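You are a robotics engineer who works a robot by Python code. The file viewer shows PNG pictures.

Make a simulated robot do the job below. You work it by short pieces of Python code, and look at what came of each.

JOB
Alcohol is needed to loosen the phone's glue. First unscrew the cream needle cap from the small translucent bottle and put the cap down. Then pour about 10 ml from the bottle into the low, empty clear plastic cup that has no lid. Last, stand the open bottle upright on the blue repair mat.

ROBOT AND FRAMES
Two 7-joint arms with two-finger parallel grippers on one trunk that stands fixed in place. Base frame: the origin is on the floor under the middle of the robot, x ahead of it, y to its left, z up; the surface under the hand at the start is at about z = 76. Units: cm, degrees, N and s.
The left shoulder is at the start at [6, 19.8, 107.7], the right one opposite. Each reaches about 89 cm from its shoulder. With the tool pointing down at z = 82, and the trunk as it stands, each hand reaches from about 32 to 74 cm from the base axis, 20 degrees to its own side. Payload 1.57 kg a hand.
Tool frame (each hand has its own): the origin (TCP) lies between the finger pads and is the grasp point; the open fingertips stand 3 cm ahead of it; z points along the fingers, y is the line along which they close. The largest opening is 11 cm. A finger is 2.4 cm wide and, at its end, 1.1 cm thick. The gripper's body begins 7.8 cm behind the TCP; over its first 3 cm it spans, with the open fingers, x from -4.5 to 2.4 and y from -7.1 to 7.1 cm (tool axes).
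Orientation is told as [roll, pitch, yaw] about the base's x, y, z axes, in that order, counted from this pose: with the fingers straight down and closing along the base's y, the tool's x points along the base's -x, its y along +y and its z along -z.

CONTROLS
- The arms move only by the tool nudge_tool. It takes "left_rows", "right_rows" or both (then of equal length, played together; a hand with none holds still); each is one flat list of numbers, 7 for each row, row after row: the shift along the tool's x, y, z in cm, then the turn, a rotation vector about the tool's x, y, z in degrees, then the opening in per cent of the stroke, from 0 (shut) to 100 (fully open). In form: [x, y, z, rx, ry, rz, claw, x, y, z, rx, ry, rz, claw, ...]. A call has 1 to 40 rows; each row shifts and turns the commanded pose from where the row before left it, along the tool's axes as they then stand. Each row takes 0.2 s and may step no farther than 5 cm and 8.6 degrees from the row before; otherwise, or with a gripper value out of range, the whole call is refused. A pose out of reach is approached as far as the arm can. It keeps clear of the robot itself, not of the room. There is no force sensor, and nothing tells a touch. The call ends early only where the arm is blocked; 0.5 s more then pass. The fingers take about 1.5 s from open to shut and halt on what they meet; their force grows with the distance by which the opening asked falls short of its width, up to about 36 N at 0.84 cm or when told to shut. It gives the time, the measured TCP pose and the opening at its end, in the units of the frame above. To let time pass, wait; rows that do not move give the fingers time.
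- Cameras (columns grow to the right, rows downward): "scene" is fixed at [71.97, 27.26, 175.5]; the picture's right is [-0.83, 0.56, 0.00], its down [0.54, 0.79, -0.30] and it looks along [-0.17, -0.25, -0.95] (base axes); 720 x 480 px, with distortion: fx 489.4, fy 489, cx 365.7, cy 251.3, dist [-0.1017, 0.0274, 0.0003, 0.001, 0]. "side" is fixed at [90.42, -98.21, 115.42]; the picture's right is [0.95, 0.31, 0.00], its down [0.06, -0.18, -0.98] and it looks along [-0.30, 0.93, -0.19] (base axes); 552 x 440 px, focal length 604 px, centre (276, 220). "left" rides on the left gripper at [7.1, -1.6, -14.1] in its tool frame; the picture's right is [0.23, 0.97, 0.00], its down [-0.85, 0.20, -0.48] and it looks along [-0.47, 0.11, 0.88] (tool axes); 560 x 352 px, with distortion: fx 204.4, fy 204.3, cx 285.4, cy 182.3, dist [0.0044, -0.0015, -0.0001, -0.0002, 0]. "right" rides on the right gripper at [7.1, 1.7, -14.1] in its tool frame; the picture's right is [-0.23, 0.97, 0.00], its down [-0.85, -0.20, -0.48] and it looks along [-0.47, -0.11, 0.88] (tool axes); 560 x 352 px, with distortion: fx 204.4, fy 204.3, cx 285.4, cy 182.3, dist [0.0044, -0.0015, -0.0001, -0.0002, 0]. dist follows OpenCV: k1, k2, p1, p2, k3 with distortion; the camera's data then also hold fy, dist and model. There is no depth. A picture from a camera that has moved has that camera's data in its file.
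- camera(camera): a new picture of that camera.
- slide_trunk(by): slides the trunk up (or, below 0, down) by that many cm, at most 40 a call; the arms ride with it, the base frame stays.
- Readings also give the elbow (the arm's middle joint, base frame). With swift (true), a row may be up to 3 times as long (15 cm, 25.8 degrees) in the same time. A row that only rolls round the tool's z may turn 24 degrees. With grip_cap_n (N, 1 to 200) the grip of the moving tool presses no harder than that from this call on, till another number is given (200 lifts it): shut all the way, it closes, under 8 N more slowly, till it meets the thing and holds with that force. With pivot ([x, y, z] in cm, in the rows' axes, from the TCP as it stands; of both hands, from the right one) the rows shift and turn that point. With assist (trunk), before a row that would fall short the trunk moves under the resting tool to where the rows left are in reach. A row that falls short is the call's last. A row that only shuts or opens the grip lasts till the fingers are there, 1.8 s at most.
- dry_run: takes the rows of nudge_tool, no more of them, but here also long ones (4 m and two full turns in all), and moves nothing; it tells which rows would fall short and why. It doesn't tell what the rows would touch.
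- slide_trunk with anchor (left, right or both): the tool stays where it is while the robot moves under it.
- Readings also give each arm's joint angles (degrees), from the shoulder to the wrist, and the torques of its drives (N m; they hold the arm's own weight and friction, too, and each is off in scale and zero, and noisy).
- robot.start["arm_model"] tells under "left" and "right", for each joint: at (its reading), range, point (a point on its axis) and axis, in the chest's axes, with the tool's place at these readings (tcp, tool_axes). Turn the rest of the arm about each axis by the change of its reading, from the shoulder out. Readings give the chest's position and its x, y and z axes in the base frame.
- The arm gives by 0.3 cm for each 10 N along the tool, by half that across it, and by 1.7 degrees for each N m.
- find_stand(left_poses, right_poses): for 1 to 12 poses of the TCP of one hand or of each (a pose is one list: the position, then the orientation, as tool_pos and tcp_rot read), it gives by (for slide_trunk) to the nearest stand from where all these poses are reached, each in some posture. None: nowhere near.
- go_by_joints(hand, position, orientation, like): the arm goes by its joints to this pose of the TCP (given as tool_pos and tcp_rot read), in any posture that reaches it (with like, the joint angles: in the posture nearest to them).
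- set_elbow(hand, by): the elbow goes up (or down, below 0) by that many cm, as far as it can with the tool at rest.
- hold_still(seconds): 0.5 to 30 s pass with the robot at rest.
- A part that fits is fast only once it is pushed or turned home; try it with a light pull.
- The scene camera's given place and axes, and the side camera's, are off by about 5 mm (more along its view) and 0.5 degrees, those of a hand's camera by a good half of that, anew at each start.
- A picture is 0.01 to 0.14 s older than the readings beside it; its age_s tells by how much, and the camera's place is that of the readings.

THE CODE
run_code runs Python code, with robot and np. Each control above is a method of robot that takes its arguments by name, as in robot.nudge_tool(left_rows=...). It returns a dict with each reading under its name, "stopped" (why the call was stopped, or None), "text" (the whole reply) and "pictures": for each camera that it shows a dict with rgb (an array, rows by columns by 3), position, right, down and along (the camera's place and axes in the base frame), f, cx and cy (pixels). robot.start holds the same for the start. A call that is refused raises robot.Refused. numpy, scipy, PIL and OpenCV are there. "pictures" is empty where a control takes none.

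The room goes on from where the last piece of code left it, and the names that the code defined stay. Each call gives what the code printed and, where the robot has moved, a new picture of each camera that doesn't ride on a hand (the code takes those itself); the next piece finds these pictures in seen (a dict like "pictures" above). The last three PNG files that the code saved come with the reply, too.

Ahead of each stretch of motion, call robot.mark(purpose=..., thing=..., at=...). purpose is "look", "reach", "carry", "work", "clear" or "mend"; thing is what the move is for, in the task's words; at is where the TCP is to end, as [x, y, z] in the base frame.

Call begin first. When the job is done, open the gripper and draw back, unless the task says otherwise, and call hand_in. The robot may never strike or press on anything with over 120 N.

Request:
begin()

```text
The code runs in /workdir/runs/start0.
time: 0.0
left_tool_pos: [42.82, 24.3, 101.05]
left_tcp_rot: [0.1, 0.2, 0.0]
left_gripper_width: 11.0
left_joint angles: [1.1, 3.4, 4.1, 114.5, -22.5, 65.0, 13.1]
left_joint torques: [-2.9, -8.79, 3.25, -7.07, -0.01, -0.09, -0.15]
left_elbow: [11.47, 30.12, 136.41]
right_tool_pos: [49.06, -16.06, 108.38]
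right_tcp_rot: [0.2, 0.1, 0.0]
right_gripper_width: 10.99
right_joint angles: [-44.9, 18.0, -35.8, 92.1, -9.5, 76.9, 12.6]
right_joint torques: [-4.24, -8.25, 1.73, -7.65, -0.16, -0.06, -0.02]
right_elbow: [16.44, -23.22, 137.11]
trunk travel left (down, up): [-52.5, 6.5]
chest position: [0.04, 0.11, 107.69]
chest axes: [[1.0, -0.0002, -0.0014], [0.0002, 1.0, -0.0003], [0.0014, 0.0003, 1.0]]
at 0 s; pictures: scene, side
```

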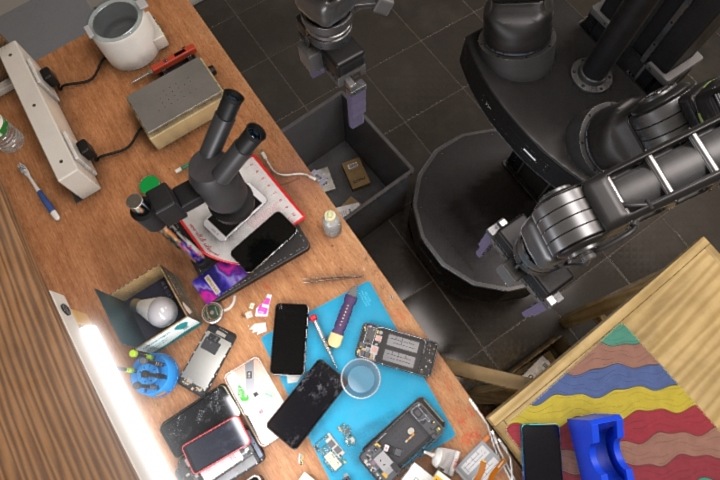

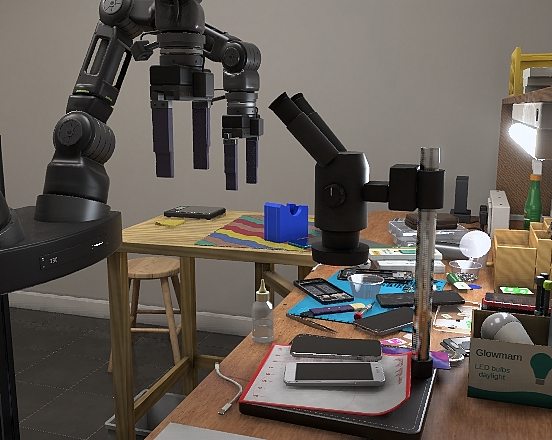

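```python
from PIL import Image
import cv2, json
print(robot.start.keys())
print(json.dumps(robot.start['arm_model'],default=lambda o: np.array(o).tolist()))
P={}
for c in ['scene','side','left','right']:
    r=robot.camera(camera=c)
    P[c]=r['pictures'][c]
    print(c,{k:v for k,v in P[c].items() if k!='rgb'})
def crop(p,box,s,name):
    im=Image.fromarray(np.asarray(p['rgb']).astype(np.uint8)).crop(box)
    im=im.resize((int(im.width*s),int(im.height*s)),Image.BICUBIC); im.save(name)
crop(P['scene'],(220,170,500,450),4,'a.png')
crop(P['side'],(220,220,440,380),5,'b.png')
Image.fromarray(np.vstack([P['left']['rgb'],P['right']['rgb']]).astype(np.uint8)).resize((1120,1408),Image.BICUBIC).save('c.png')
```

```text
dict_keys(['stopped', 'text', 'time', 'left_tool_pos', 'left_tcp_rot', 'left_gripper_width', 'left_joint angles', 'left_joint torques', 'left_elbow', 'right_tool_pos', 'right_tcp_rot', 'right_gripper_width', 'right_joint angles', 'right_joint torques', 'right_elbow', 'trunk travel left (down, up)', 'chest position', 'chest axes', 'pictures', 'arm_model'])
{"left": {"at": [1.08, 3.35, 4.1, 114.51, -22.47, 65.0, 13.11], "range": [[-129.0, 129.0], [-84.0, 118.0], [-147.0, 147.0], [2.0, 147.0], [-164.0, 164.0], [-81.0, 81.0], [-172.0, 172.0]], "point": [[5.87, 14.32, -15.02], [5.85, 19.81, 0.04], [6.38, 22.98, 8.7], [11.21, 30.13, 28.79], [22.36, 28.95, 27.3], [42.48, 24.26, 17.71], [42.5, 24.26, 10.7]], "axis": [[-0.0013, 0.3426, 0.9395], [-0.0184, 0.9393, -0.3426], [-0.0572, -0.3431, -0.9376], [0.0531, 0.9367, -0.346], [-0.8834, 0.2056, 0.4211], [0.227, 0.9739, 0.0007], [-0.0018, -0.0003, 1.0]], "slides": [false, false, false, false, false, false, false], "tcp": [42.53, 24.27, -6.6], "tool_axes": [[-1.0, 0.0001, -0.0018], [0.0001, 1.0, 0.0003], [0.0018, 0.0003,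 -1.0]]}, "right": {"at": [-44.92, 18.04, -35.76, 92.05, -9.47, 76.93, 12.63], "range": [[-129.0, 129.0], [-84.0, 118.0], [-147.0, 147.0], [2.0, 147.0], [-164.0, 164.0], [-81.0, 81.0], [-172.0, 172.0]], "point": [[5.87, -14.37, -15.03], [5.85, -19.87, 0.03], [7.86, -20.99, 8.98], [16.02, -22.84, 29.17], [27.13, -20.96, 30.23], [48.79, -16.1, 25.12], [48.8, -16.09, 18.12]], "axis": [[0.0013, 0.3432, -0.9393], [-0.7065, 0.6651, 0.242], [0.2179, -0.1209, 0.9685], [-0.1798, 0.9703, 0.1616], [0.9508, 0.2135, -0.2243], [-0.2189, 0.9758, 0.0012], [0.0016, 0.0016, -1.0]], "slides": [false, false, false, false, false, false, false], "tcp": [48.82, -16.06, 0.82], "tool_axes": [[-1.0, -0.0003, -0.0016], [-0.0003, 1.0, 0.0016], [0.0016, 0.0016, -1.0]]}}
scene {'position': array([ 71.97,  27.26, 175.5 ]), 'right': array([-0.8272,  0.5619,  0.    ]), 'down': array([ 0.5351,  0.7878, -0.305 ]), 'along': array([-0.1714, -0.2523, -0.9524]), 'f': 489.4, 'cx': 365.7, 'cy': 251.3, 'fy': 489.0, 'dist': array([-0.1017,  0.0274,  0.0003,  0.001 ,  0.    ]), 'model': 'radial', 'age_s': 0.038}
side {'position': array([ 90.42, -98.21, 115.42]), 'right': array([0.9516, 0.3073, 0.    ]), 'down': array([ 0.0578, -0.1791, -0.9821]), 'along': array([-0.3018,  0.9346, -0.1882]), 'f': 604.4, 'cx': 276.0, 'cy': 220.0, 'age_s': 0.028}
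left {'position': array([ 35.69,  22.53, 114.91]), 'right': array([-2.273e-01,  9.738e-01,  8.000e-04]), 'down': array([0.8561, 0.1994, 0.4769]), 'along': array([ 0.4643,  0.109 , -0.879 ]), 'f': 204.4, 'cx': 285.4, 'cy': 182.3, 'fy': 204.3, 'dist': array([ 0.0044, -0.0015, -0.0001, -0.0002,  0.    ]), 'model': 'radial', 'age_s': 0.029}
right {'position': array([ 42.19, -14.36, 122.42]), 'right': array([2.265e-01, 9.741e-01, 1.000e-04]), 'down': array([ 0.8563, -0.1992,  0.4766]), 'along': array([ 0.4642, -0.1078, -0.8792]), 'f': 204.4, 'cx': 285.4, 'cy': 182.3, 'fy': 204.3, 'dist': array([ 0.0044, -0.0015, -0.0001, -0.0002,  0.    ]), 'model': 'radial', 'age_s': 0.044}
at 0 s; pictures: a.png, b.png, c.png
```

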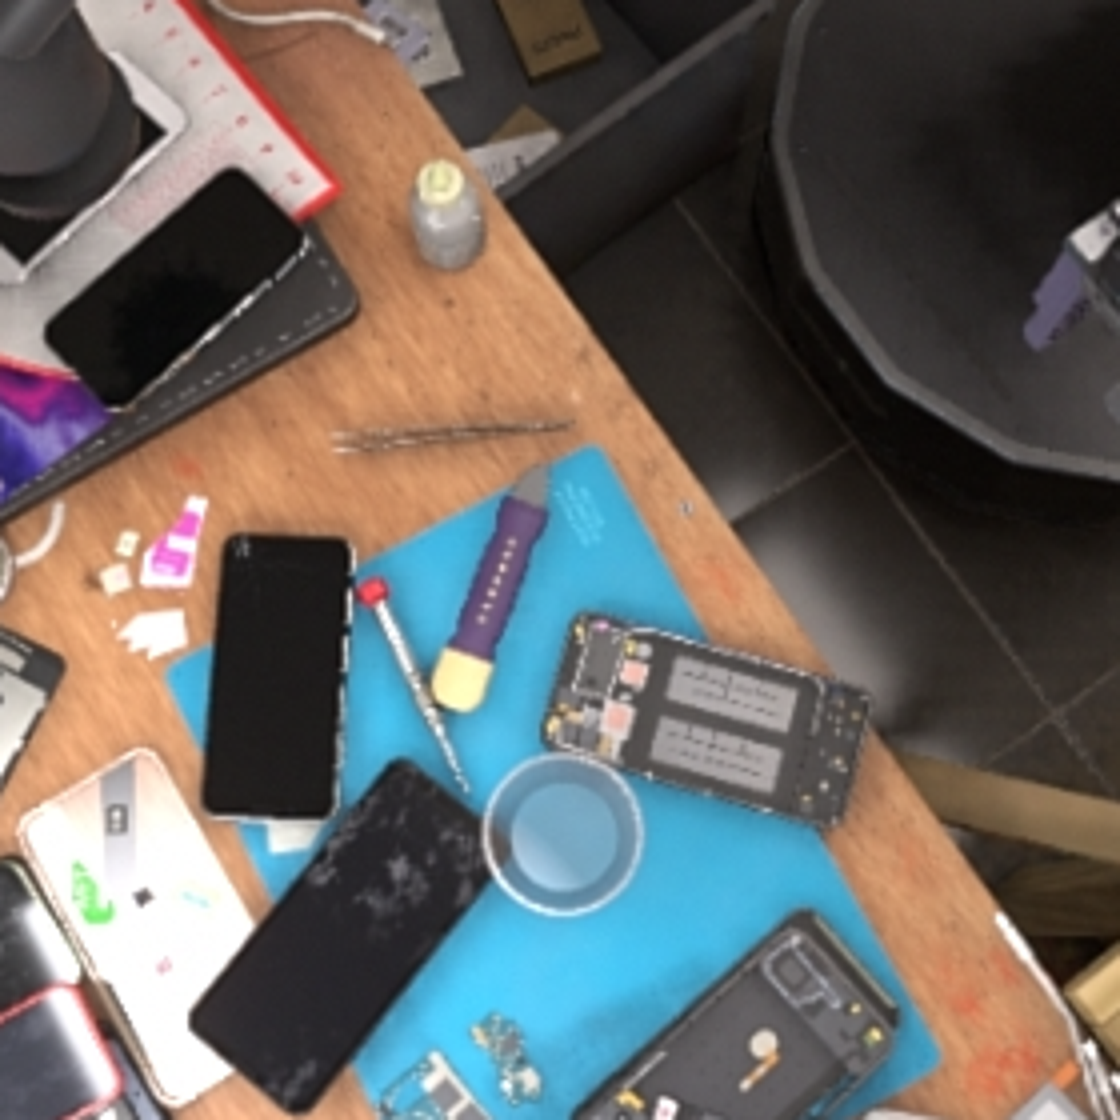

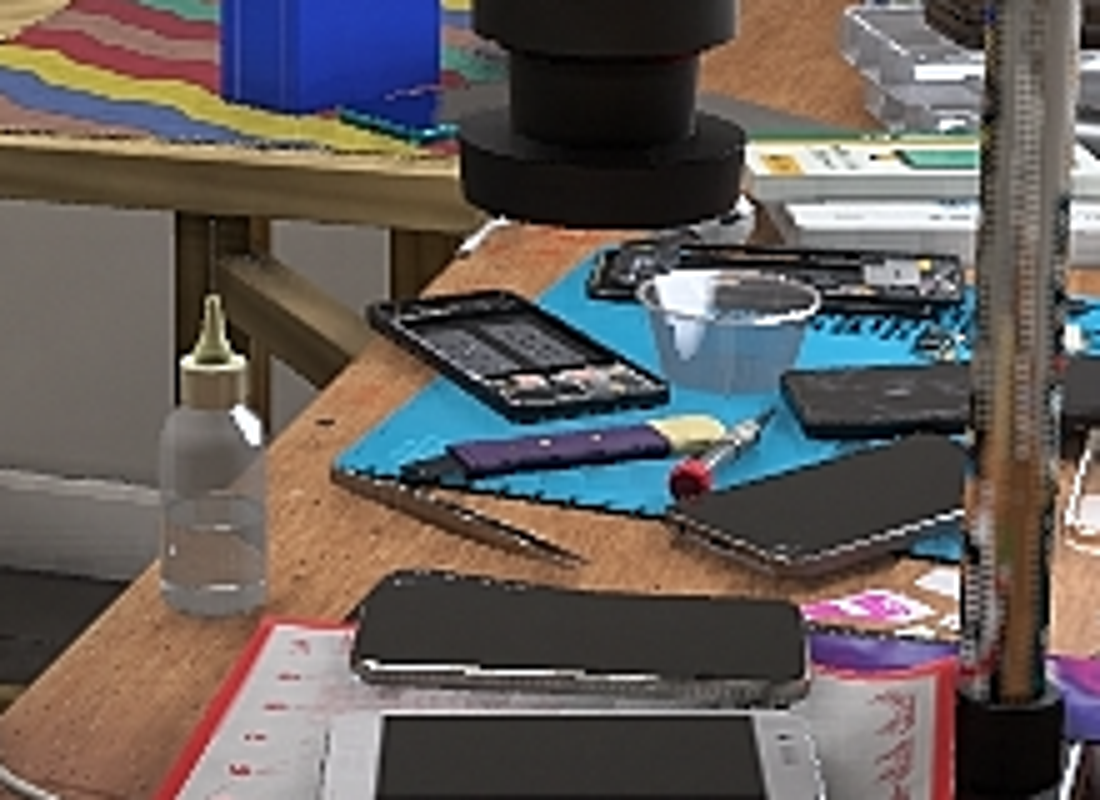

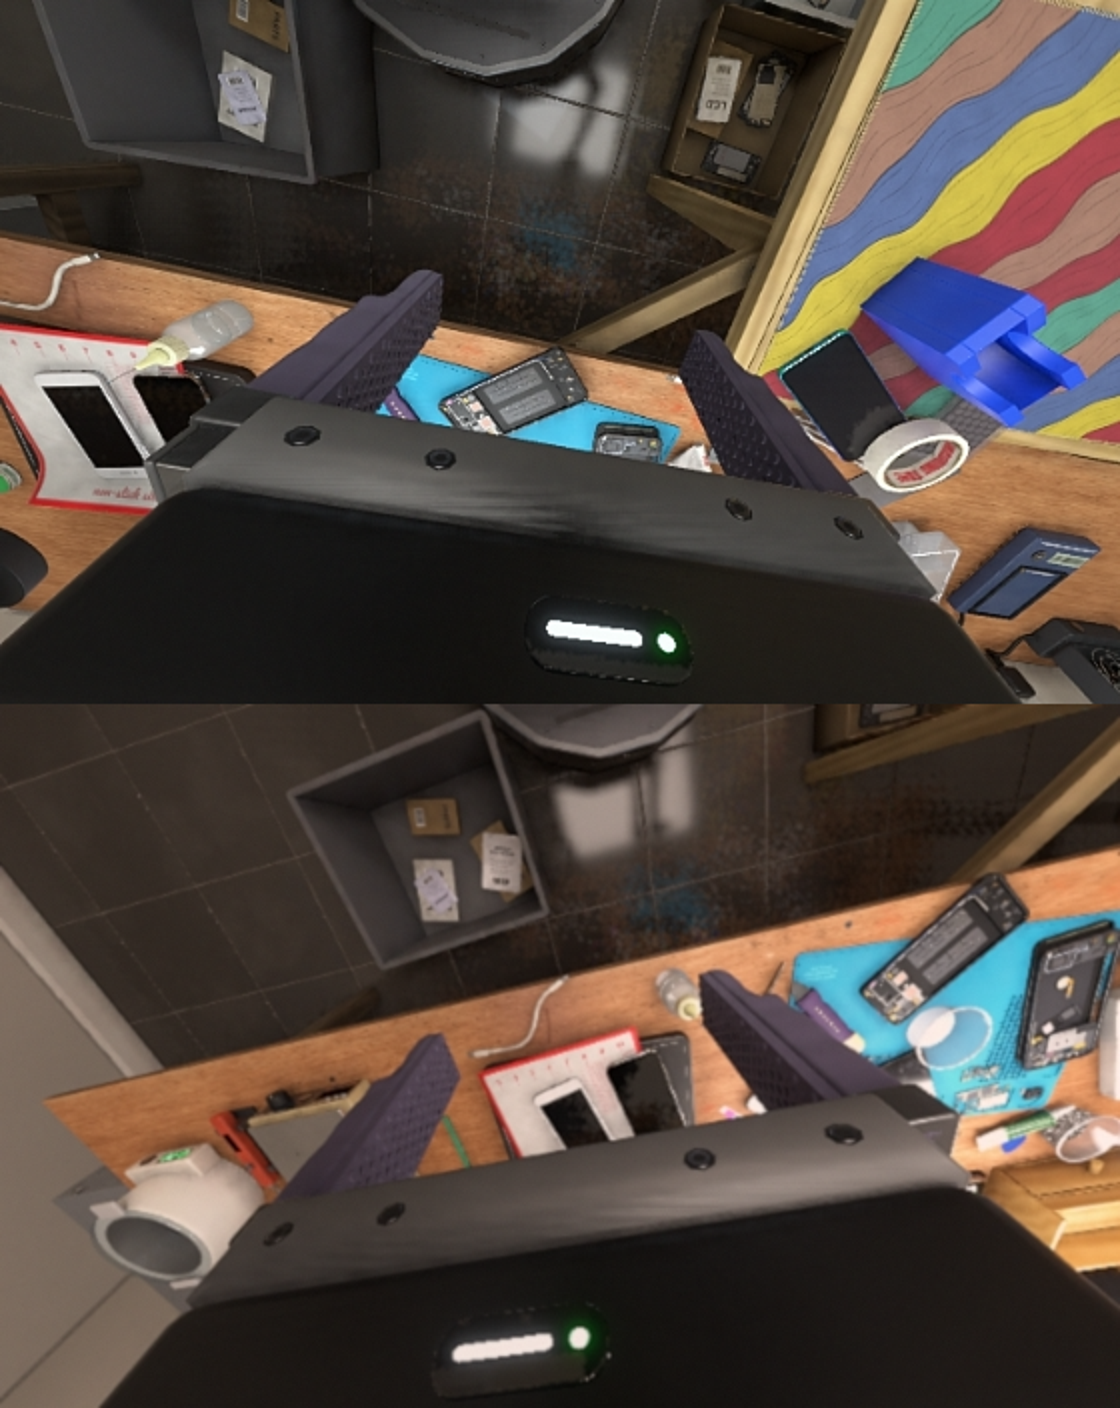

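```python
def ray(p,u,v):
    K=np.array([[p['f'],0,p['cx']],[0,p.get('fy',p['f']),p['cy']],[0,0,1.]])
    d=np.array(p.get('dist',np.zeros(5)),float)
    x,y=cv2.undistortPointsIter(np.array([[[u,v]]],float),K,d,None,None,(3,100,1e-9))[0,0]
    r=np.array(p['right'])*x+np.array(p['down'])*y+np.array(p['along'])
    return np.array(p['position'],float),r/np.linalg.norm(r)
def proj(p,X):
    X=np.atleast_2d(np.array(X,float))
    K=np.array([[p['f'],0,p['cx']],[0,p.get('fy',p['f']),p['cy']],[0,0,1.]])
    d=np.array(p.get('dist',np.zeros(5)),float)
    Rm=np.array([p['right'],p['down'],p['along']])
    Xc=(X-np.array(p['position']))@Rm.T
    return cv2.projectPoints(Xc,np.zeros(3),np.zeros(3),K,d)[0][:,0,:]
def onz(p,u,v,z):
    o,r=ray(p,u,v); return o+r*(z-o[2])/r[2]
def tri(obs):
    A=np.zeros((3,3));b=np.zeros(3)
    for p,u,v in obs:
        o,r=ray(p,u,v); M=np.eye(3)-np.outer(r,r); A+=M;b+=M@o
    X=np.linalg.solve(A,b)
    return X.round(2),[ (proj(p,X)[0]-[u,v]).round(1).tolist() for p,u,v in obs]
def zoom(p,c,hw,hh=None,s=10,name=None,pts=None,grid=10):
    hh=hh or hw
    x0,y0=int(c[0]-hw),int(c[1]-hh)
    im=Image.fromarray(np.asarray(p['rgb']).astype(np.uint8)).crop((x0,y0,x0+2*hw,y0+2*hh))
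    a=np.array(im.resize((2*hw*s,2*hh*s),Image.BICUBIC))
    if grid:
        for x in range(x0-x0%grid+grid,x0+2*hw,grid):
            X=int((x-x0+.5)*s); cv2.line(a,(X,0),(X,12),(255,255,0),1); cv2.putText(a,str(x),(X-12,24),0,0.4,(255,255,0),1)
        for y in range(y0-y0%grid+grid,y0+2*hh,grid):
            Y=int((y-y0+.5)*s); cv2.line(a,(0,Y),(12,Y),(255,255,0),1); cv2.putText(a,str(y),(14,Y+4),0,0.4,(255,255,0),1)
    if pts is not None:
        for u,v in proj(p,pts):
            cv2.circle(a,(int((u-x0+.5)*s),int((v-y0+.5)*s)),2,(255,0,0),-1)
    if name: Image.fromarray(a).save(name)
    return a
def tile(L,name,n=2):
    rows=[np.hstack(L[i:i+n]) for i in range(0,len(L),n)]
    Image.fromarray(np.vstack(rows)).save(name)
tile([zoom(P['scene'],(331,223),35,s=8),zoom(P['side'],(262,310),35,s=8),zoom(P['left'],(97,170),35,s=8),zoom(P['right'],(340,146),35,s=8)],'a.png')
tile([zoom(P['scene'],(361,378),35,s=8),zoom(P['side'],(366,286),35,s=8),zoom(P['right'],(530,205),35,s=8),zoom(P['right'],(475,168),35,s=8)],'b.png')
crop(P['side'],(0,0,552,440),2.2,'c.png')
```

```text
at 0 s; pictures: a.png, b.png, c.png
```

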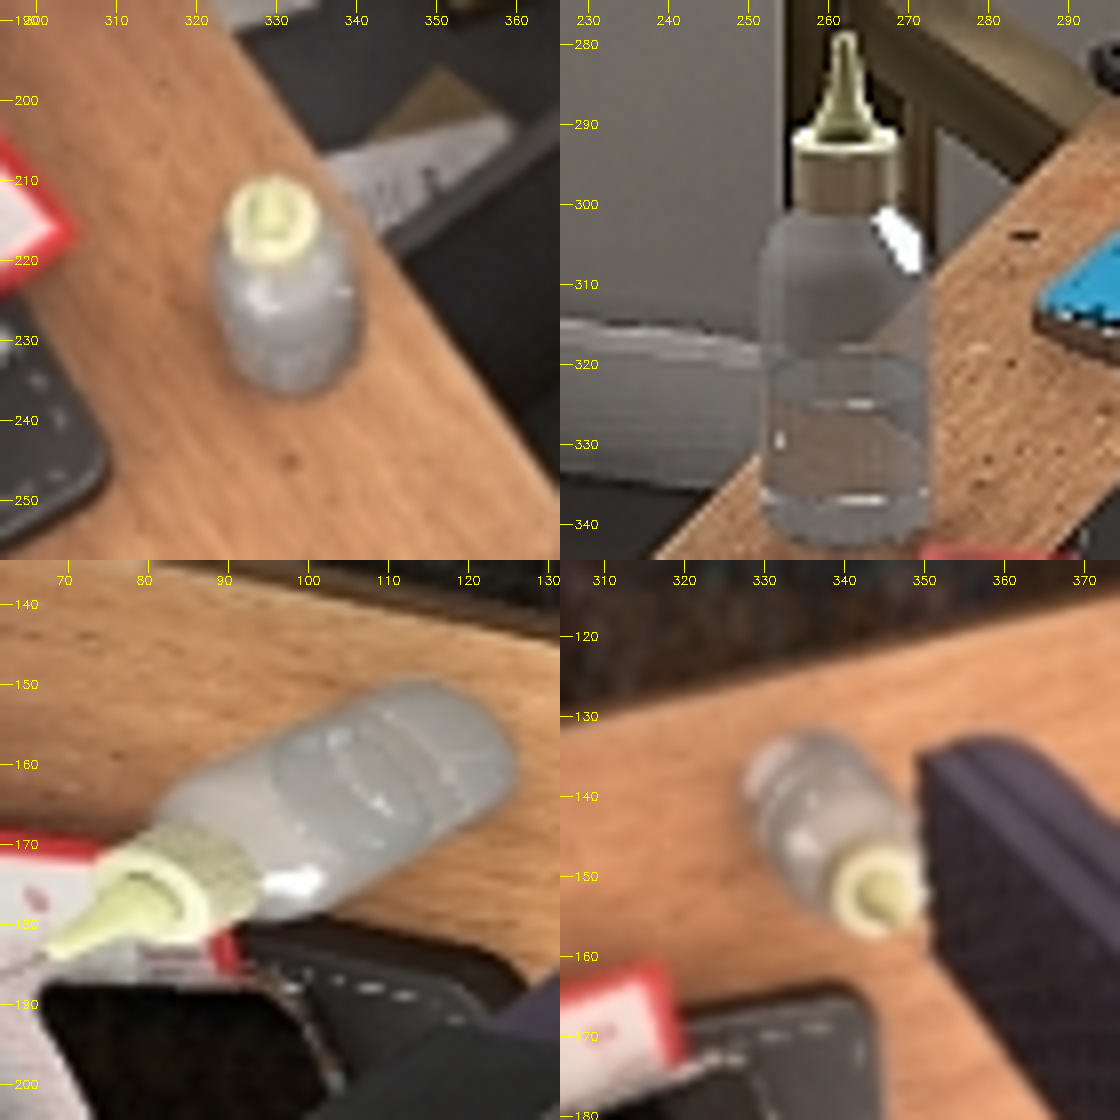

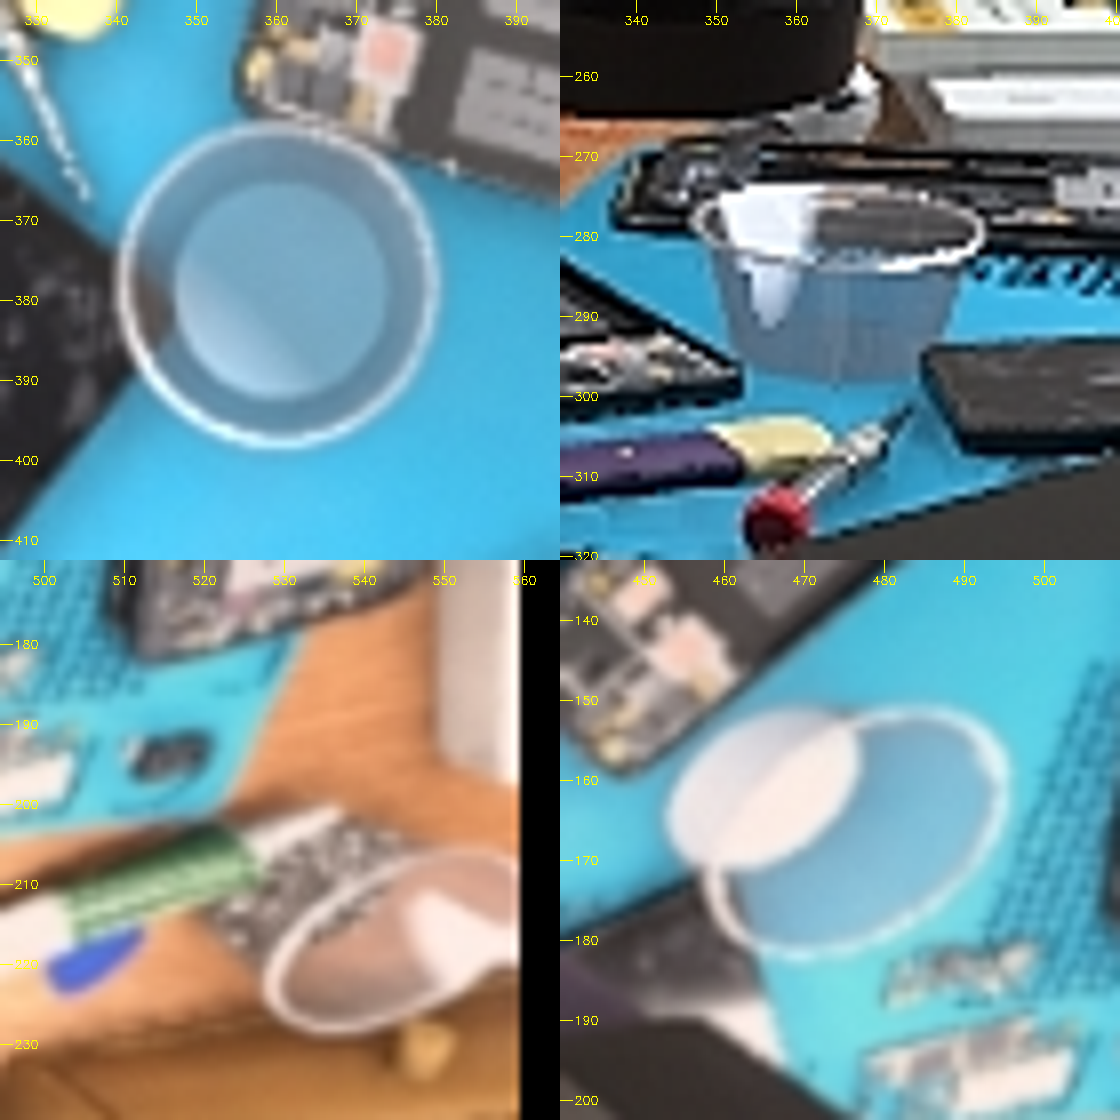

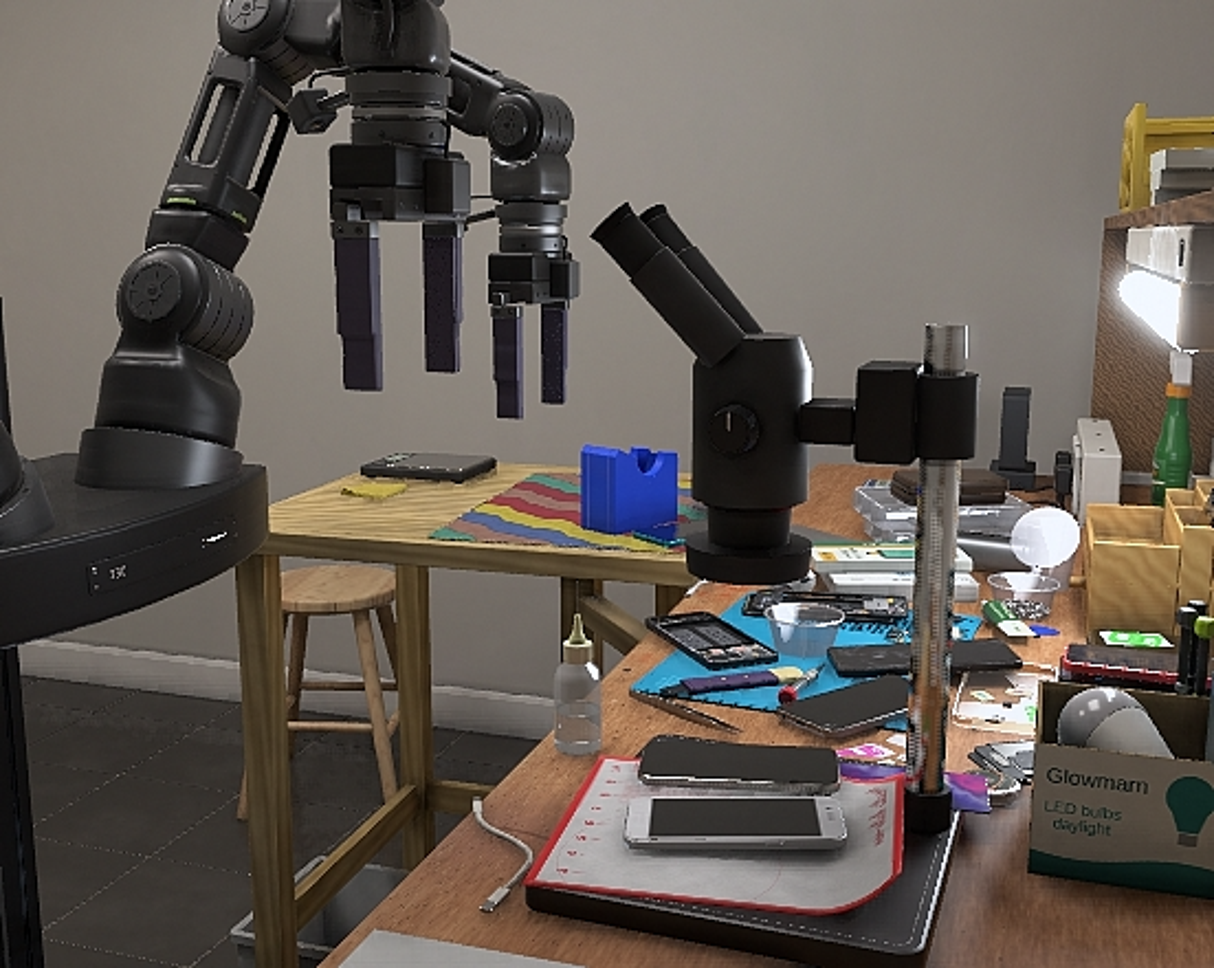

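```python
S,D,L,R=P['scene'],P['side'],P['left'],P['right']
print('captop',tri([(S,329.6,214.9),(D,262.2,291.9),(L,80,175.8),(R,344.3,151.8)]))
print('captop hands',tri([(L,80,175.8),(R,344.3,151.8)]))
print('tip',tri([(S,329,213),(D,262,278.7),(L,68,183.3),(R,346.8,155.3)]))
print('cup rim',tri([(S,360.2,378),(D,365.3,278.8),(R,476.5,166.5)]))
print('cup bottom',tri([(S,360.5,378.6),(D,365.5,295),(R,464.8,161)]))
print('red screwdriver',tri([(S,313.2,318),(D,357.7,315.8)]))
print('eyepiece1',tri([(S,233,96),(D,278.5,100)]))
print('eyepiece2',tri([(S,256,131),(D,296,97)]))
print('post',tri([(S,134,202),(D,430,148)]))
print('mat corner',tri([(S,369,282),(D,286,314),(R,397,125)]))
for n,(u,v) in dict(edge1=(326,195),edge2=(360,240),edge3=(430,346),edge4=(480,415),mc=(369,282),mc2=(455,436),base1=(309,246),red=(304,217),base2=(205,300),tw1=(303,280),tw2=(363,276),kn1=(355,287),kn2=(334,347),ph1=(364,323),ph2=(438,343),ph3=(427,378),ph4=(355,355),p2a=(421,397),p2b=(445,424),p2c=(358,458),bl1=(320,360),bl2=(344,378),bl3=(294,448),bl4=(267,426),cable=(315,179)).items():
    print(n,onz(S,u,v,76).round(1))
```

```text
captop (array([57.94, -6.67, 84.92]), [[-1.4, 3.2], [-2.8, -2.1], [0.2, -0.1], [-1.6, -0.2]])
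captop hands (array([57.85, -6.45, 85.2 ]), [[0.1, 0.4], [-0.1, -0.3]])
tip (array([57.98, -6.53, 87.07]), [[-1.4, 1.7], [-2.2, -1.4], [1.0, -0.9], [-0.5, 0.4]])
cup rim (array([70.32, 22.74, 80.07]), [[-0.6, 3.0], [-2.6, -1.6], [-3.0, 0.4]])
cup bottom (array([70.38, 22.73, 76.62]), [[-1.0, 3.4], [-3.0, -1.9], [-3.0, 0.2]])
red screwdriver (array([71.63,  7.08, 77.21]), [[-2.1, 1.9], [-3.1, -0.3]])
eyepiece1 (array([ 64.46, -18.46, 116.18]), [[-2.2, 3.3], [-4.0, -1.5]])
eyepiece2 (array([ 64.74, -11.11, 116.65]), [[-2.8, 3.8], [-4.2, -1.3]])
post (array([ 84.82, -16.08, 109.72]), [[-2.0, 1.2], [-2.7, 0.3]])
mat corner (array([57.91,  7.21, 76.26]), [[-1.5, 2.6], [-2.4, -1.5], [-1.3, -0.4]])
edge1 [ 54.  -14.9  76. ]
edge2 [53.6 -1.9 76. ]
edge3 [54.6 24.8 76. ]
edge4 [54.5 41.3 76. ]
mc [57.3  6.9 76. ]
mc2 [60.9 41.6 76. ]
base1 [63.5 -6.9 76. ]
red [ 60.8 -13.2  76. ]
base2 [87.9 -9.2 76. ]
tw1 [68.5 -1.3 76. ]
tw2 [57.6  5.1 76. ]
kn1 [60.3  6.1 76. ]
kn2 [70.8 14.1 76. ]
ph1 [63.  13.4 76. ]
ph2 [52.9 25.3 76. ]
ph3 [58.9 29.6 76. ]
ph4 [68.1 17.8 76. ]
p2a [62.  31.9 76. ]
p2b [61.1 38.7 76. ]
p2c [78.6 34.4 76. ]
bl1 [74.5 14.7 76. ]
bl2 [72.5 20.3 76. ]
bl3 [87.8 26.  76. ]
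bl4 [90.  19.6 76. ]
cable [ 53.9 -19.6  76. ]
at 0 s; pictures: none, as the robot has not moved
```

```python
from scipy.spatial.transform import Rotation as Rot, Slerp
from scipy.optimize import least_squares
AM=robot.start['arm_model']
R0=np.diag([-1.,1,-1])
def rpy2R(r): return Rot.from_euler('xyz',r,degrees=True).as_matrix()@R0
def R2rpy(Rm): return Rot.from_matrix(Rm@R0.T).as_euler('xyz',degrees=True)
CH=np.array(robot.start['chest position']); CA=np.array(robot.start['chest axes']).T
def fk(h,q,pts=False):
    m=AM[h]; Rm=np.eye(3); t=np.zeros(3); out=[]
    for i in range(7):
        p=np.array(m['point'][i]); a=np.array(m['axis'][i]); a=a/np.linalg.norm(a)
        out.append(CA@(Rm@p+t)+CH)
        Ri=Rot.from_rotvec(a*np.radians(q[i]-m['at'][i])).as_matrix()
        t=Rm@(p-Ri@p)+t; Rm=Rm@Ri
    pos=CA@(Rm@np.array(m['tcp'])+t)+CH; Rt=CA@Rm@np.array(m['tool_axes']).T
    return (pos,Rt,np.array(out)) if pts else (pos,Rt)
def ik(h,pos,Rt,q0,w=0.003):
    rg=np.array(AM[h]['range']); q0=np.clip(q0,rg[:,0]+1.1,rg[:,1]-1.1)
    def f(q):
        p,Rm=fk(h,q)
        return np.r_[p-pos,Rot.from_matrix(Rm@Rt.T).as_rotvec()*30,w*(q-q0)]
    s=least_squares(f,q0,bounds=(rg[:,0]+1,rg[:,1]-1))
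    return s.x,np.linalg.norm(s.fun[:6])
def sideR(yaw,pitch,up=True):
    y,p=np.radians([yaw,pitch])
    z=np.array([np.cos(y)*np.cos(p),np.sin(y)*np.cos(p),-np.sin(p)])
    x=np.array([np.cos(y)*np.sin(p),np.sin(y)*np.sin(p),np.cos(p)])*(1 if up else -1)
    return np.array([x,np.cross(z,x),z]).T
np.set_printoptions(precision=2,suppress=True,linewidth=160)
rng=np.random.default_rng(0)
for up in (True,False):
  for yaw in (0,-30,-50):
    Rt=sideR(yaw,15,up); sols=[]
    for k in range(10):
        rg=np.array(AM['left']['range']); q0=np.array(AM['left']['at'])+rng.normal(0,1,7)*[30,20,30,10,80,50,120]
        q,e=ik('left',np.array([57.9,-6.5,80]),Rt,q0)
        if e<0.1: sols.append(q)
    print(up,yaw)
    for q in sols[:5]: print('   ',q.round(0),fk('left',q,True)[2][3].round(0))
# top-down map
xs=np.arange(45,95,0.05); ys=np.arange(45,-25,-0.05)
X,Y=np.meshgrid(xs[::-1],ys,indexing='ij')
uv=proj(S,np.c_[X.ravel(),Y.ravel(),np.full(X.size,76.3)]).reshape(*X.shape,2).astype(np.float32)
top=cv2.remap(np.asarray(S['rgb']).astype(np.uint8),uv[...,0],uv[...,1],cv2.INTER_CUBIC)
for x in range(50,95,5):
    r_=int((95-x)/0.05); cv2.line(top,(0,r_),(top.shape[1],r_),(255,255,0),1); cv2.putText(top,str(x),(2,r_-2),0,0.5,(255,255,0),1)
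for y in range(-20,45,5):
    c_=int((45-y)/0.05); cv2.line(top,(c_,0),(c_,top.shape[0]),(255,255,0),1); cv2.putText(top,str(y),(c_+2,14),0,0.5,(255,255,0),1)
Image.fromarray(top).save('a.png')
def avg(c,n=8):
    L_=[robot.camera(camera=c)['pictures'][c] for i in range(n)]
    p=dict(L_[-1]); p['rgb']=np.mean([np.asarray(l['rgb'],float) for l in L_],0); return p
La=avg('left');Da=avg('side')
tile([zoom(La,(75,175),35,s=8),zoom(Da,(262,290),35,s=8)],'b.png')
print(robot.hold_still.__doc__, [a for a in dir(robot) if not a.startswith('_')])
```

```text
True 0
    [-26.  75.   5. 106.  33. -80. 156.] [ 33.   9. 116.]
    [ -70.   88.  -35.  106.   55.  -50. -171.] [ 18.  -7. 116.]
    [ -54.   79.  -20.  106. -132.   63.   -4.] [ 25.  -2. 118.]
    [ -26.   75.    5.  106. -147.   80.  -24.] [ 33.   9. 116.]
    [-26.  75.   5. 106.  33. -80. 156.] [ 33.   9. 116.]
True -30
    [ 21.  76.  29. 114. 161.  60. -51.] [ 35.  30. 109.]
    [ -83.  116.  -59.  114. -163.   63.   67.] [ 12. -10. 102.]
    [ 14.  72.  23. 114. 162.  62. -43.] [ 36.  27. 112.]
    [  1.  69.  12. 114. -15. -65. 149.] [ 36.  23. 115.]
    [  8.  70.  18. 114. 163.  63. -38.] [ 36.  25. 113.]
True -50
    [ -26.   70.  -25.  108.  -37.  -70. -171.] [ 34.  12. 119.]
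    [  60.  106.   62.  108. -163.   15. -142.] [23. 39. 90.]
    [  60.  106.   62.  108. -163.   15. -142.] [23. 39. 90.]
    [ -26.   70.  -25.  108.  -37.  -70. -171.] [ 34.  12. 119.]
    [  5.  65.   6. 108. 132.  52. -13.] [ 35.  25. 116.]
False 0
    [-56.  80. -22. 106.  49. -62.  -2.] [ 24.  -3. 118.]
    [ -26.   75.    5.  106. -147.   80.  156.] [ 33.   9. 116.]
    [-26.  75.   5. 106.  33. -80. -24.] [ 33.   9. 116.]
    [ -70.   88.  -35.  106. -124.   50. -171.] [ 18.  -7. 116.]
    [ -47.   77.  -14.  106. -135.   68.  171.] [ 28.   1. 119.]
False -30
    [ -83.  116.  -59.  114. -163.   63. -112.] [ 12. -10. 102.]
    [  9.  71.  18. 114. 163.  63. 142.] [ 36.  26. 113.]
    [  7.  70.  17. 114. -17. -64. -37.] [ 36.  25. 114.]
    [-16.  68.  -4. 114. -11. -69. -15.] [ 35.  15. 118.]
    [ -9.  68.   2. 114. -13. -67. -22.] [ 35.  18. 117.]
False -50
    [ -43.   81.  -43.  108.  154.   80. -154.] [ 30.   3. 116.]
    [  56.   99.   58.  108.   -4.  -14. -114.] [25. 39. 93.]
    [  6.  65.   7. 108. -48. -51. -14.] [ 35.  26. 116.]
    [  60.  106.   62.  108. -163.   15.   38.] [23. 39. 90.]
    [ 35.  76.  36. 108. -49. -30. -42.] [ 32.  36. 106.]
None ['Refused', 'start']
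at 0 s; pictures: a.png, b.png
```

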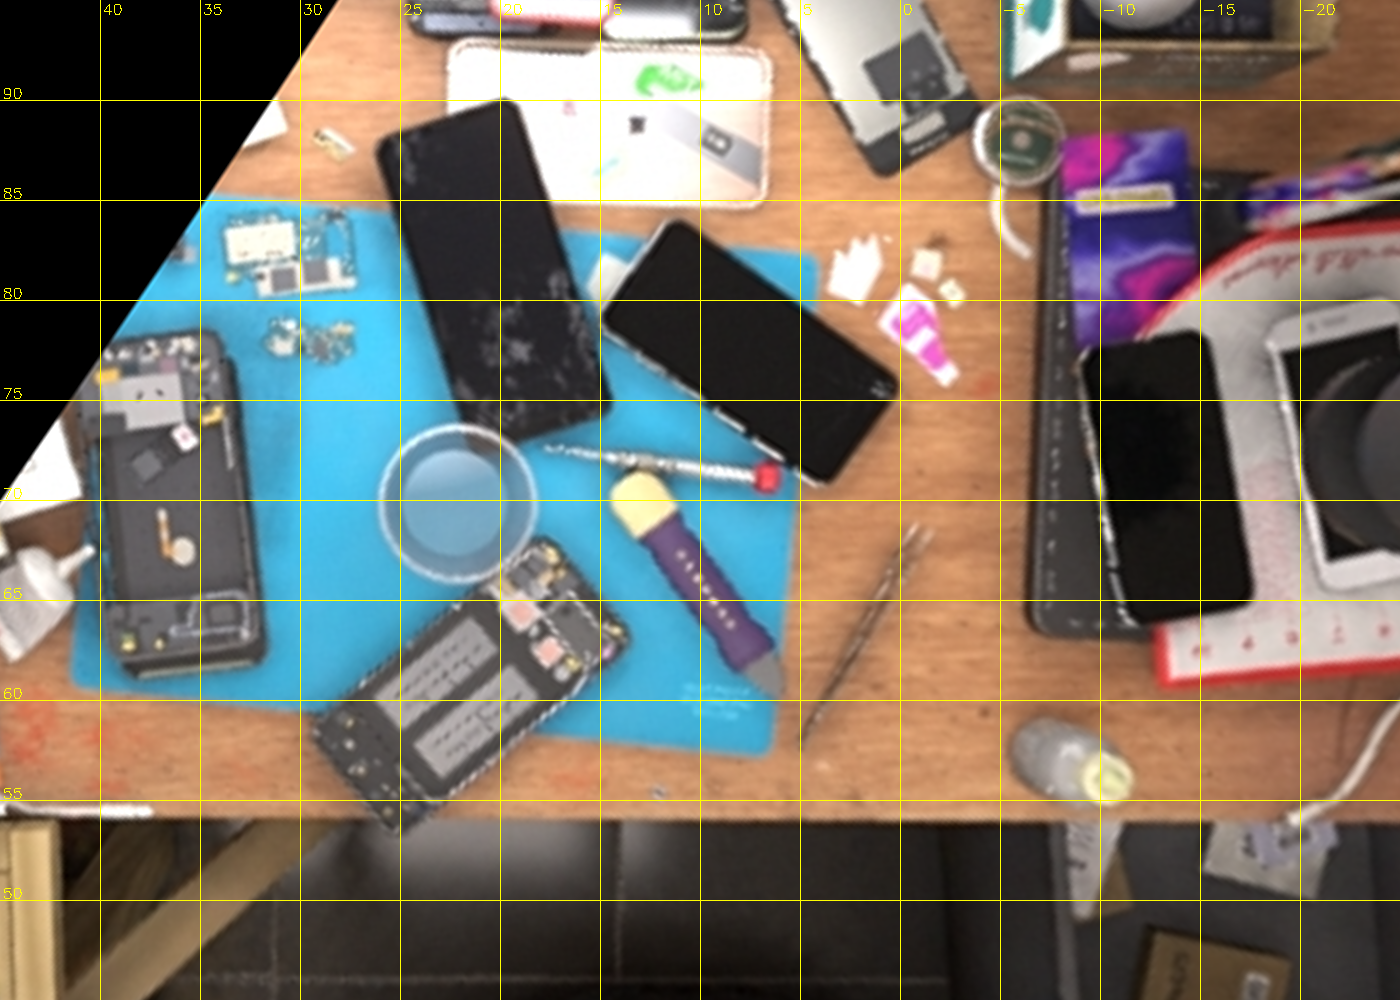

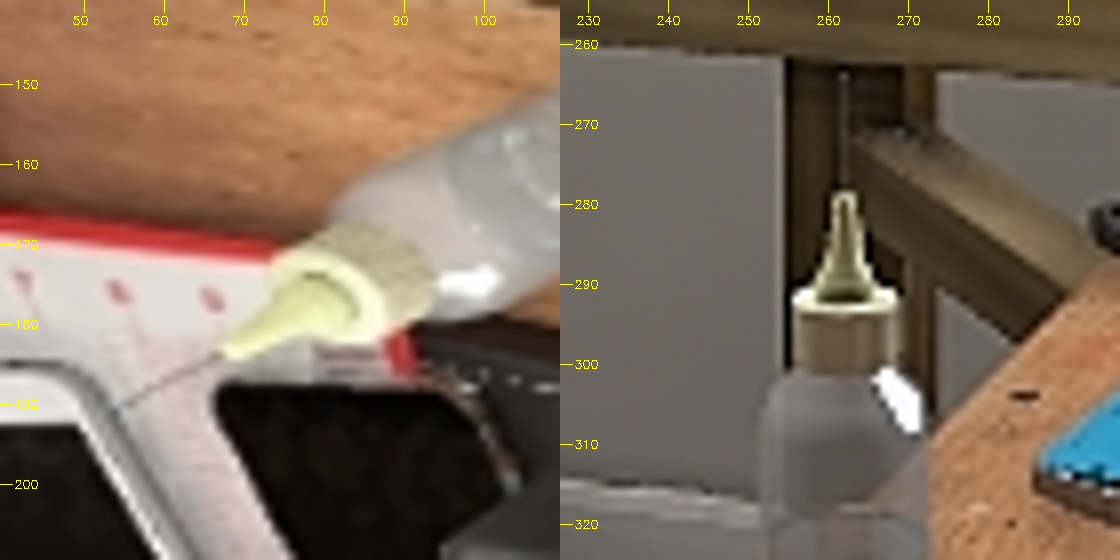

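```python
def pourR(yaw,pitch,tilt,lift):
    # upright side grasp, rolled about the horizontal forward axis so the mouth goes left, then wrist lifted about the bottle axis
    Rg=sideR(yaw,pitch); y=np.radians(yaw); fwd=np.array([np.cos(y),np.sin(y),0])
    A=Rot.from_rotvec(-fwd*np.radians(tilt)).as_matrix(); b=A@[0,0,1.]
    B=Rot.from_rotvec(b*np.radians(lift)).as_matrix()
    return B@A@Rg,b
def swivel_sols(h,pos,Rt,qseed,j1s):
    out=[]
    rg=np.array(AM[h]['range'])
    for j1 in j1s:
        def f(x):
            q=np.r_[j1,x]; p,Rm=fk(h,q); return np.r_[p-pos,Rot.from_matrix(Rm@Rt.T).as_rotvec()*30]
        s=least_squares(f,np.array(qseed[1:],float)); q=np.r_[j1,s.x]
        if np.linalg.norm(s.fun)<0.05: out.append(q)
    return out
for name,pos,Rt,seed in [('G0',[57.9,-6.5,80.2],sideR(0,15),[0,60,0,110,0,-60,-150]),('G20',[57.9,-6.5,80.2],sideR(20,15),[0,60,0,110,0,-60,-150]),('G35',[57.9,-6.5,80.2],sideR(35,15),[0,60,0,110,0,-60,-150]),
   ('U35',[59,4,82],sideR(35,15),[0,60,0,110,0,-60,-150]),('pre',[70,15,84],sideR(40,15),[0,60,0,90,0,-60,-150]),('pour',[73,18,83.5],pourR(40,15,90,30)[0],[0,60,0,90,0,-40,-90]),('place',[60.2,11,80.4],sideR(40,15),[0,60,0,110,0,-60,-150])]:
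    print(name,Rt[:,2].round(2))
    for q in swivel_sols('right',np.array(pos),Rt,seed,[-45,-25,-5,15,35,55]): print('   ',q.round(0),fk('right',q,True)[2][3].round(0))
```

```text
G0 [ 0.97  0.   -0.26]
    [ -45.   75.  -29.  121.   29.  -71. -169.] [ 29.  -2. 119.]
    [ -25.   68.  -12.  121.   22.  -79. -187.] [ 33. -12. 120.]
    [  -5.   66.    5.  121.   13.  -84. -203.] [ 35. -20. 117.]
    [  15.   71.   21.  121.    3.  -86. -221.] [ 35. -28. 112.]
    [  35.   82.   37.  121.   -9.  -85. -242.] [ 32. -35. 104.]
    [  55.  101.   50.  121.  -23.  -78. -267.] [ 25. -38.  92.]
G20 [ 0.91  0.33 -0.26]
    [ -45.   80.  -43.  123.    2.  -80. -154.] [ 29.  -2. 117.]
    [ -25.   67.  -26.  123.   -8.  -78. -176.] [ 33. -12. 120.]
    [  -5.   61.   -8.  123.  -15.  -75. -194.] [ 35. -22. 119.]
    [  15.   61.    9.  123.  -20.  -70. -210.] [ 34. -30. 116.]
    [  35.   67.   27.  123.  -25.  -63. -228.] [ 31. -38. 111.]
    [  55.   81.   44.  123.  -26.  -53. -251.] [ 26. -43. 102.]
G35 [ 0.79  0.55 -0.26]
    [ -45.   90.  -55.  119.  -12.  -91. -143.] [ 30.  -1. 113.]
    [ -25.   69.  -36.  119.  -29.  -81. -167.] [ 34. -13. 119.]
    [  -5.   60.  -17.  119.  -38.  -71. -184.] [ 34. -23. 120.]
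    [  15.   58.    2.  119.  -43.  -61. -197.] [ 33. -31. 118.]
    [  35.   61.   21.  119.  -46.  -49. -211.] [ 30. -38. 113.]
    [  55.   73.   41.  119.  -44.  -35. -233.] [ 25. -44. 106.]
U35 [ 0.79  0.55 -0.26]
    [ -45.   75.  -38.  116.  -12.  -73. -159.] [ 29.  -3. 120.]
    [ -25.   65.  -19.  116.  -19.  -68. -180.] [ 33. -13. 121.]
    [  -5.   62.    0.  116.  -24.  -62. -197.] [ 35. -21. 119.]
    [  15.   65.   19.  116.  -27.  -54. -215.] [ 34. -29. 115.]
    [  35.   75.   38.  116.  -26.  -46. -238.] [ 32. -36. 107.]
    [  55.   97.   56.  116.  -15.  -35. -279.] [ 26. -39.  94.]
pre [ 0.74  0.62 -0.26]
    [ -45.   84.  -41.   83.  -17.  -51. -147.] [ 29.  -1. 115.]
    [ -25.   74.  -13.   83.  -24.  -44. -173.] [ 34. -10. 117.]
    [  -5.   74.   13.   83.  -27.  -36. -198.] [ 36. -18. 114.]
    [  15.   84.   41.   83.  -21.  -27. -235.] [ 36. -25. 106.]
pour [ 0.81  0.34 -0.48]
    [-45.  82. -31.  68.  14. -15.  87.] [ 29.  -1. 116.]
    [-25.  77.   2.  68.  35. -24.  33.] [ 34.  -9. 116.]
    [ -5.  83.  35.  68.  33. -35.   0.] [ 37. -15. 110.]
place [ 0.74  0.62 -0.26]
    [ -45.   79.  -34.  105.  -12.  -67. -161.] [ 29.  -2. 118.]
    [ -25.   70.  -13.  105.  -20.  -62. -182.] [ 34. -11. 119.]
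    [  -5.   69.    7.  105.  -25.  -55. -201.] [ 36. -20. 116.]
    [  15.   75.   27.  105.  -27.  -47. -222.] [ 36. -27. 110.]
    [  35.   90.   47.  105.  -23.  -37. -254.] [ 33. -33. 100.]
    [  55.  121.   67.  105.    1.  -30. -316.] [ 23. -32.  85.]
at 0 s; pictures: none, as the robot has not moved
```

```python
def state(r):
    global ST
    ST=r
    return r
ST=robot.start
def pose(h,r=None):
    r=r or ST
    return np.array(r[h+'_tool_pos'],float),rpy2R(r[h+'_tcp_rot'])
def mkrows(poses,p,Rm):
    rows=[]
    for (p2,R2,c) in poses:
        rows+=list(Rm.T@(np.array(p2)-p))+list(np.degrees(Rot.from_matrix(Rm.T@R2).as_rotvec()))+[c]
        p,Rm=np.array(p2,float),R2
    return [float(x) for x in rows]
def ease(n):
    t=np.arange(1,n+1)/n
    return 0.5*(t*t*(3-2*t))+0.5*t
def seg(p,Rm,p2,R2,c,n=None,vl=3.5,va=6.5,c0=None,e=True):
    p=np.array(p,float);p2=np.array(p2,float)
    rv=Rot.from_matrix(Rm.T@R2).as_rotvec()
    n=n or int(max(1,np.ceil(max(np.linalg.norm(p2-p)/vl,np.degrees(np.linalg.norm(rv))/va))))
    ts=ease(n) if e else np.arange(1,n+1)/n
    return [(p+(p2-p)*t,Rm@Rot.from_rotvec(rv*t).as_matrix(),c if c0 is None else c0+(c-c0)*t) for t in ts]
qs=np.array(ST['right_joint angles'])
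Rg=sideR(25,15); fw=np.array([np.cos(np.radians(25)),np.sin(np.radians(25)),0])
B0=np.array([57.9,-6.5,76.])
for back,z in [(10,83.5)]:
    pp=B0-back*fw; pp[2]=z
    for q in swivel_sols('right',pp,Rg,[10,60,0,120,-20,-60,150],[5,15,25,35,45]):
        print(q.round(0),fk('right',q,True)[2][3].round(0))
    q=swivel_sols('right',pp,Rg,[10,60,0,120,-20,-60,150],[25])[0]
    for t in np.linspace(0,1,11):
        p_,R_,J=fk('right',qs+(q-qs)*t,True); print(round(t,1),p_.round(1),(p_+3*R_[:,2]).round(1),'wrist',J[5].round(0),'cam',(p_+R_@[7.1,1.7,-14.1]).round(0))
p,Rm=pose('right')
print(np.degrees(np.linalg.norm(Rot.from_matrix(Rm.T@Rg).as_rotvec())))
rows=mkrows(seg(p,Rm,pp,Rg,100),p,Rm)
print(robot.dry_run(right_rows=rows)['text'])
```

```text
[  5.  51. -11. 141. -31. -82. 161.] [ 32. -28. 122.]
[ 15.  50.  -2. 141. -34. -78. 155.] [ 31. -32. 121.]
[ 25.  50.   6. 141. -36. -74. 149.] [ 30. -36. 120.]
[ 35.  52.  14. 141. -37. -70. 143.] [ 28. -39. 118.]
[ 45.  54.  22. 141. -38. -65. 136.] [ 26. -42. 116.]
0.0 [ 48.9 -16.  108.4] [ 48.9 -16.  105.4] wrist [ 49. -16. 133.] cam [ 42. -14. 123.]
0.1 [ 52.5 -17.  102.5] [ 52.9 -17.   99.5] wrist [ 50. -17. 127.] cam [ 45. -13. 116.]
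0.2 [ 55.2 -17.8  96.8] [ 55.9 -17.8  93.9] wrist [ 50. -17. 121.] cam [ 47. -13. 109.]
0.3 [ 56.8 -18.2  91.4] [ 57.8 -18.1  88.5] wrist [ 49. -19. 115.] cam [ 48. -13. 104.]
0.4 [ 57.4 -17.9  86.6] [ 58.6 -17.7  83.8] wrist [ 48. -20. 109.] cam [ 49. -12.  99.]
0.5 [ 57.1 -17.   82.6] [ 58.5 -16.6  80. ] wrist [ 46. -21. 104.] cam [ 49. -12.  95.]
0.6 [ 55.9 -15.6  79.8] [ 57.6 -14.8  77.4] wrist [ 43. -21.  99.] cam [ 48. -12.  93.]
0.7 [ 54.3 -13.8  78.4] [ 56.2 -12.8  76.3] wrist [ 39. -22.  96.] cam [ 46. -12.  92.]
0.8 [ 52.5 -12.   78.6] [ 54.6 -10.8  76.9] wrist [ 35. -22.  93.] cam [ 44. -13.  92.]
0.9 [ 50.6 -10.9  80.4] [53.  -9.6 79.1] wrist [ 31. -21.  91.] cam [ 42. -15.  93.]
1.0 [ 48.8 -10.7  83.5] [51.5 -9.5 82.7] wrist [ 28. -21.  90.] cam [ 39. -17.  94.]
160.09098069855267
every row is in reach
at 0 s; pictures: scene, side
```

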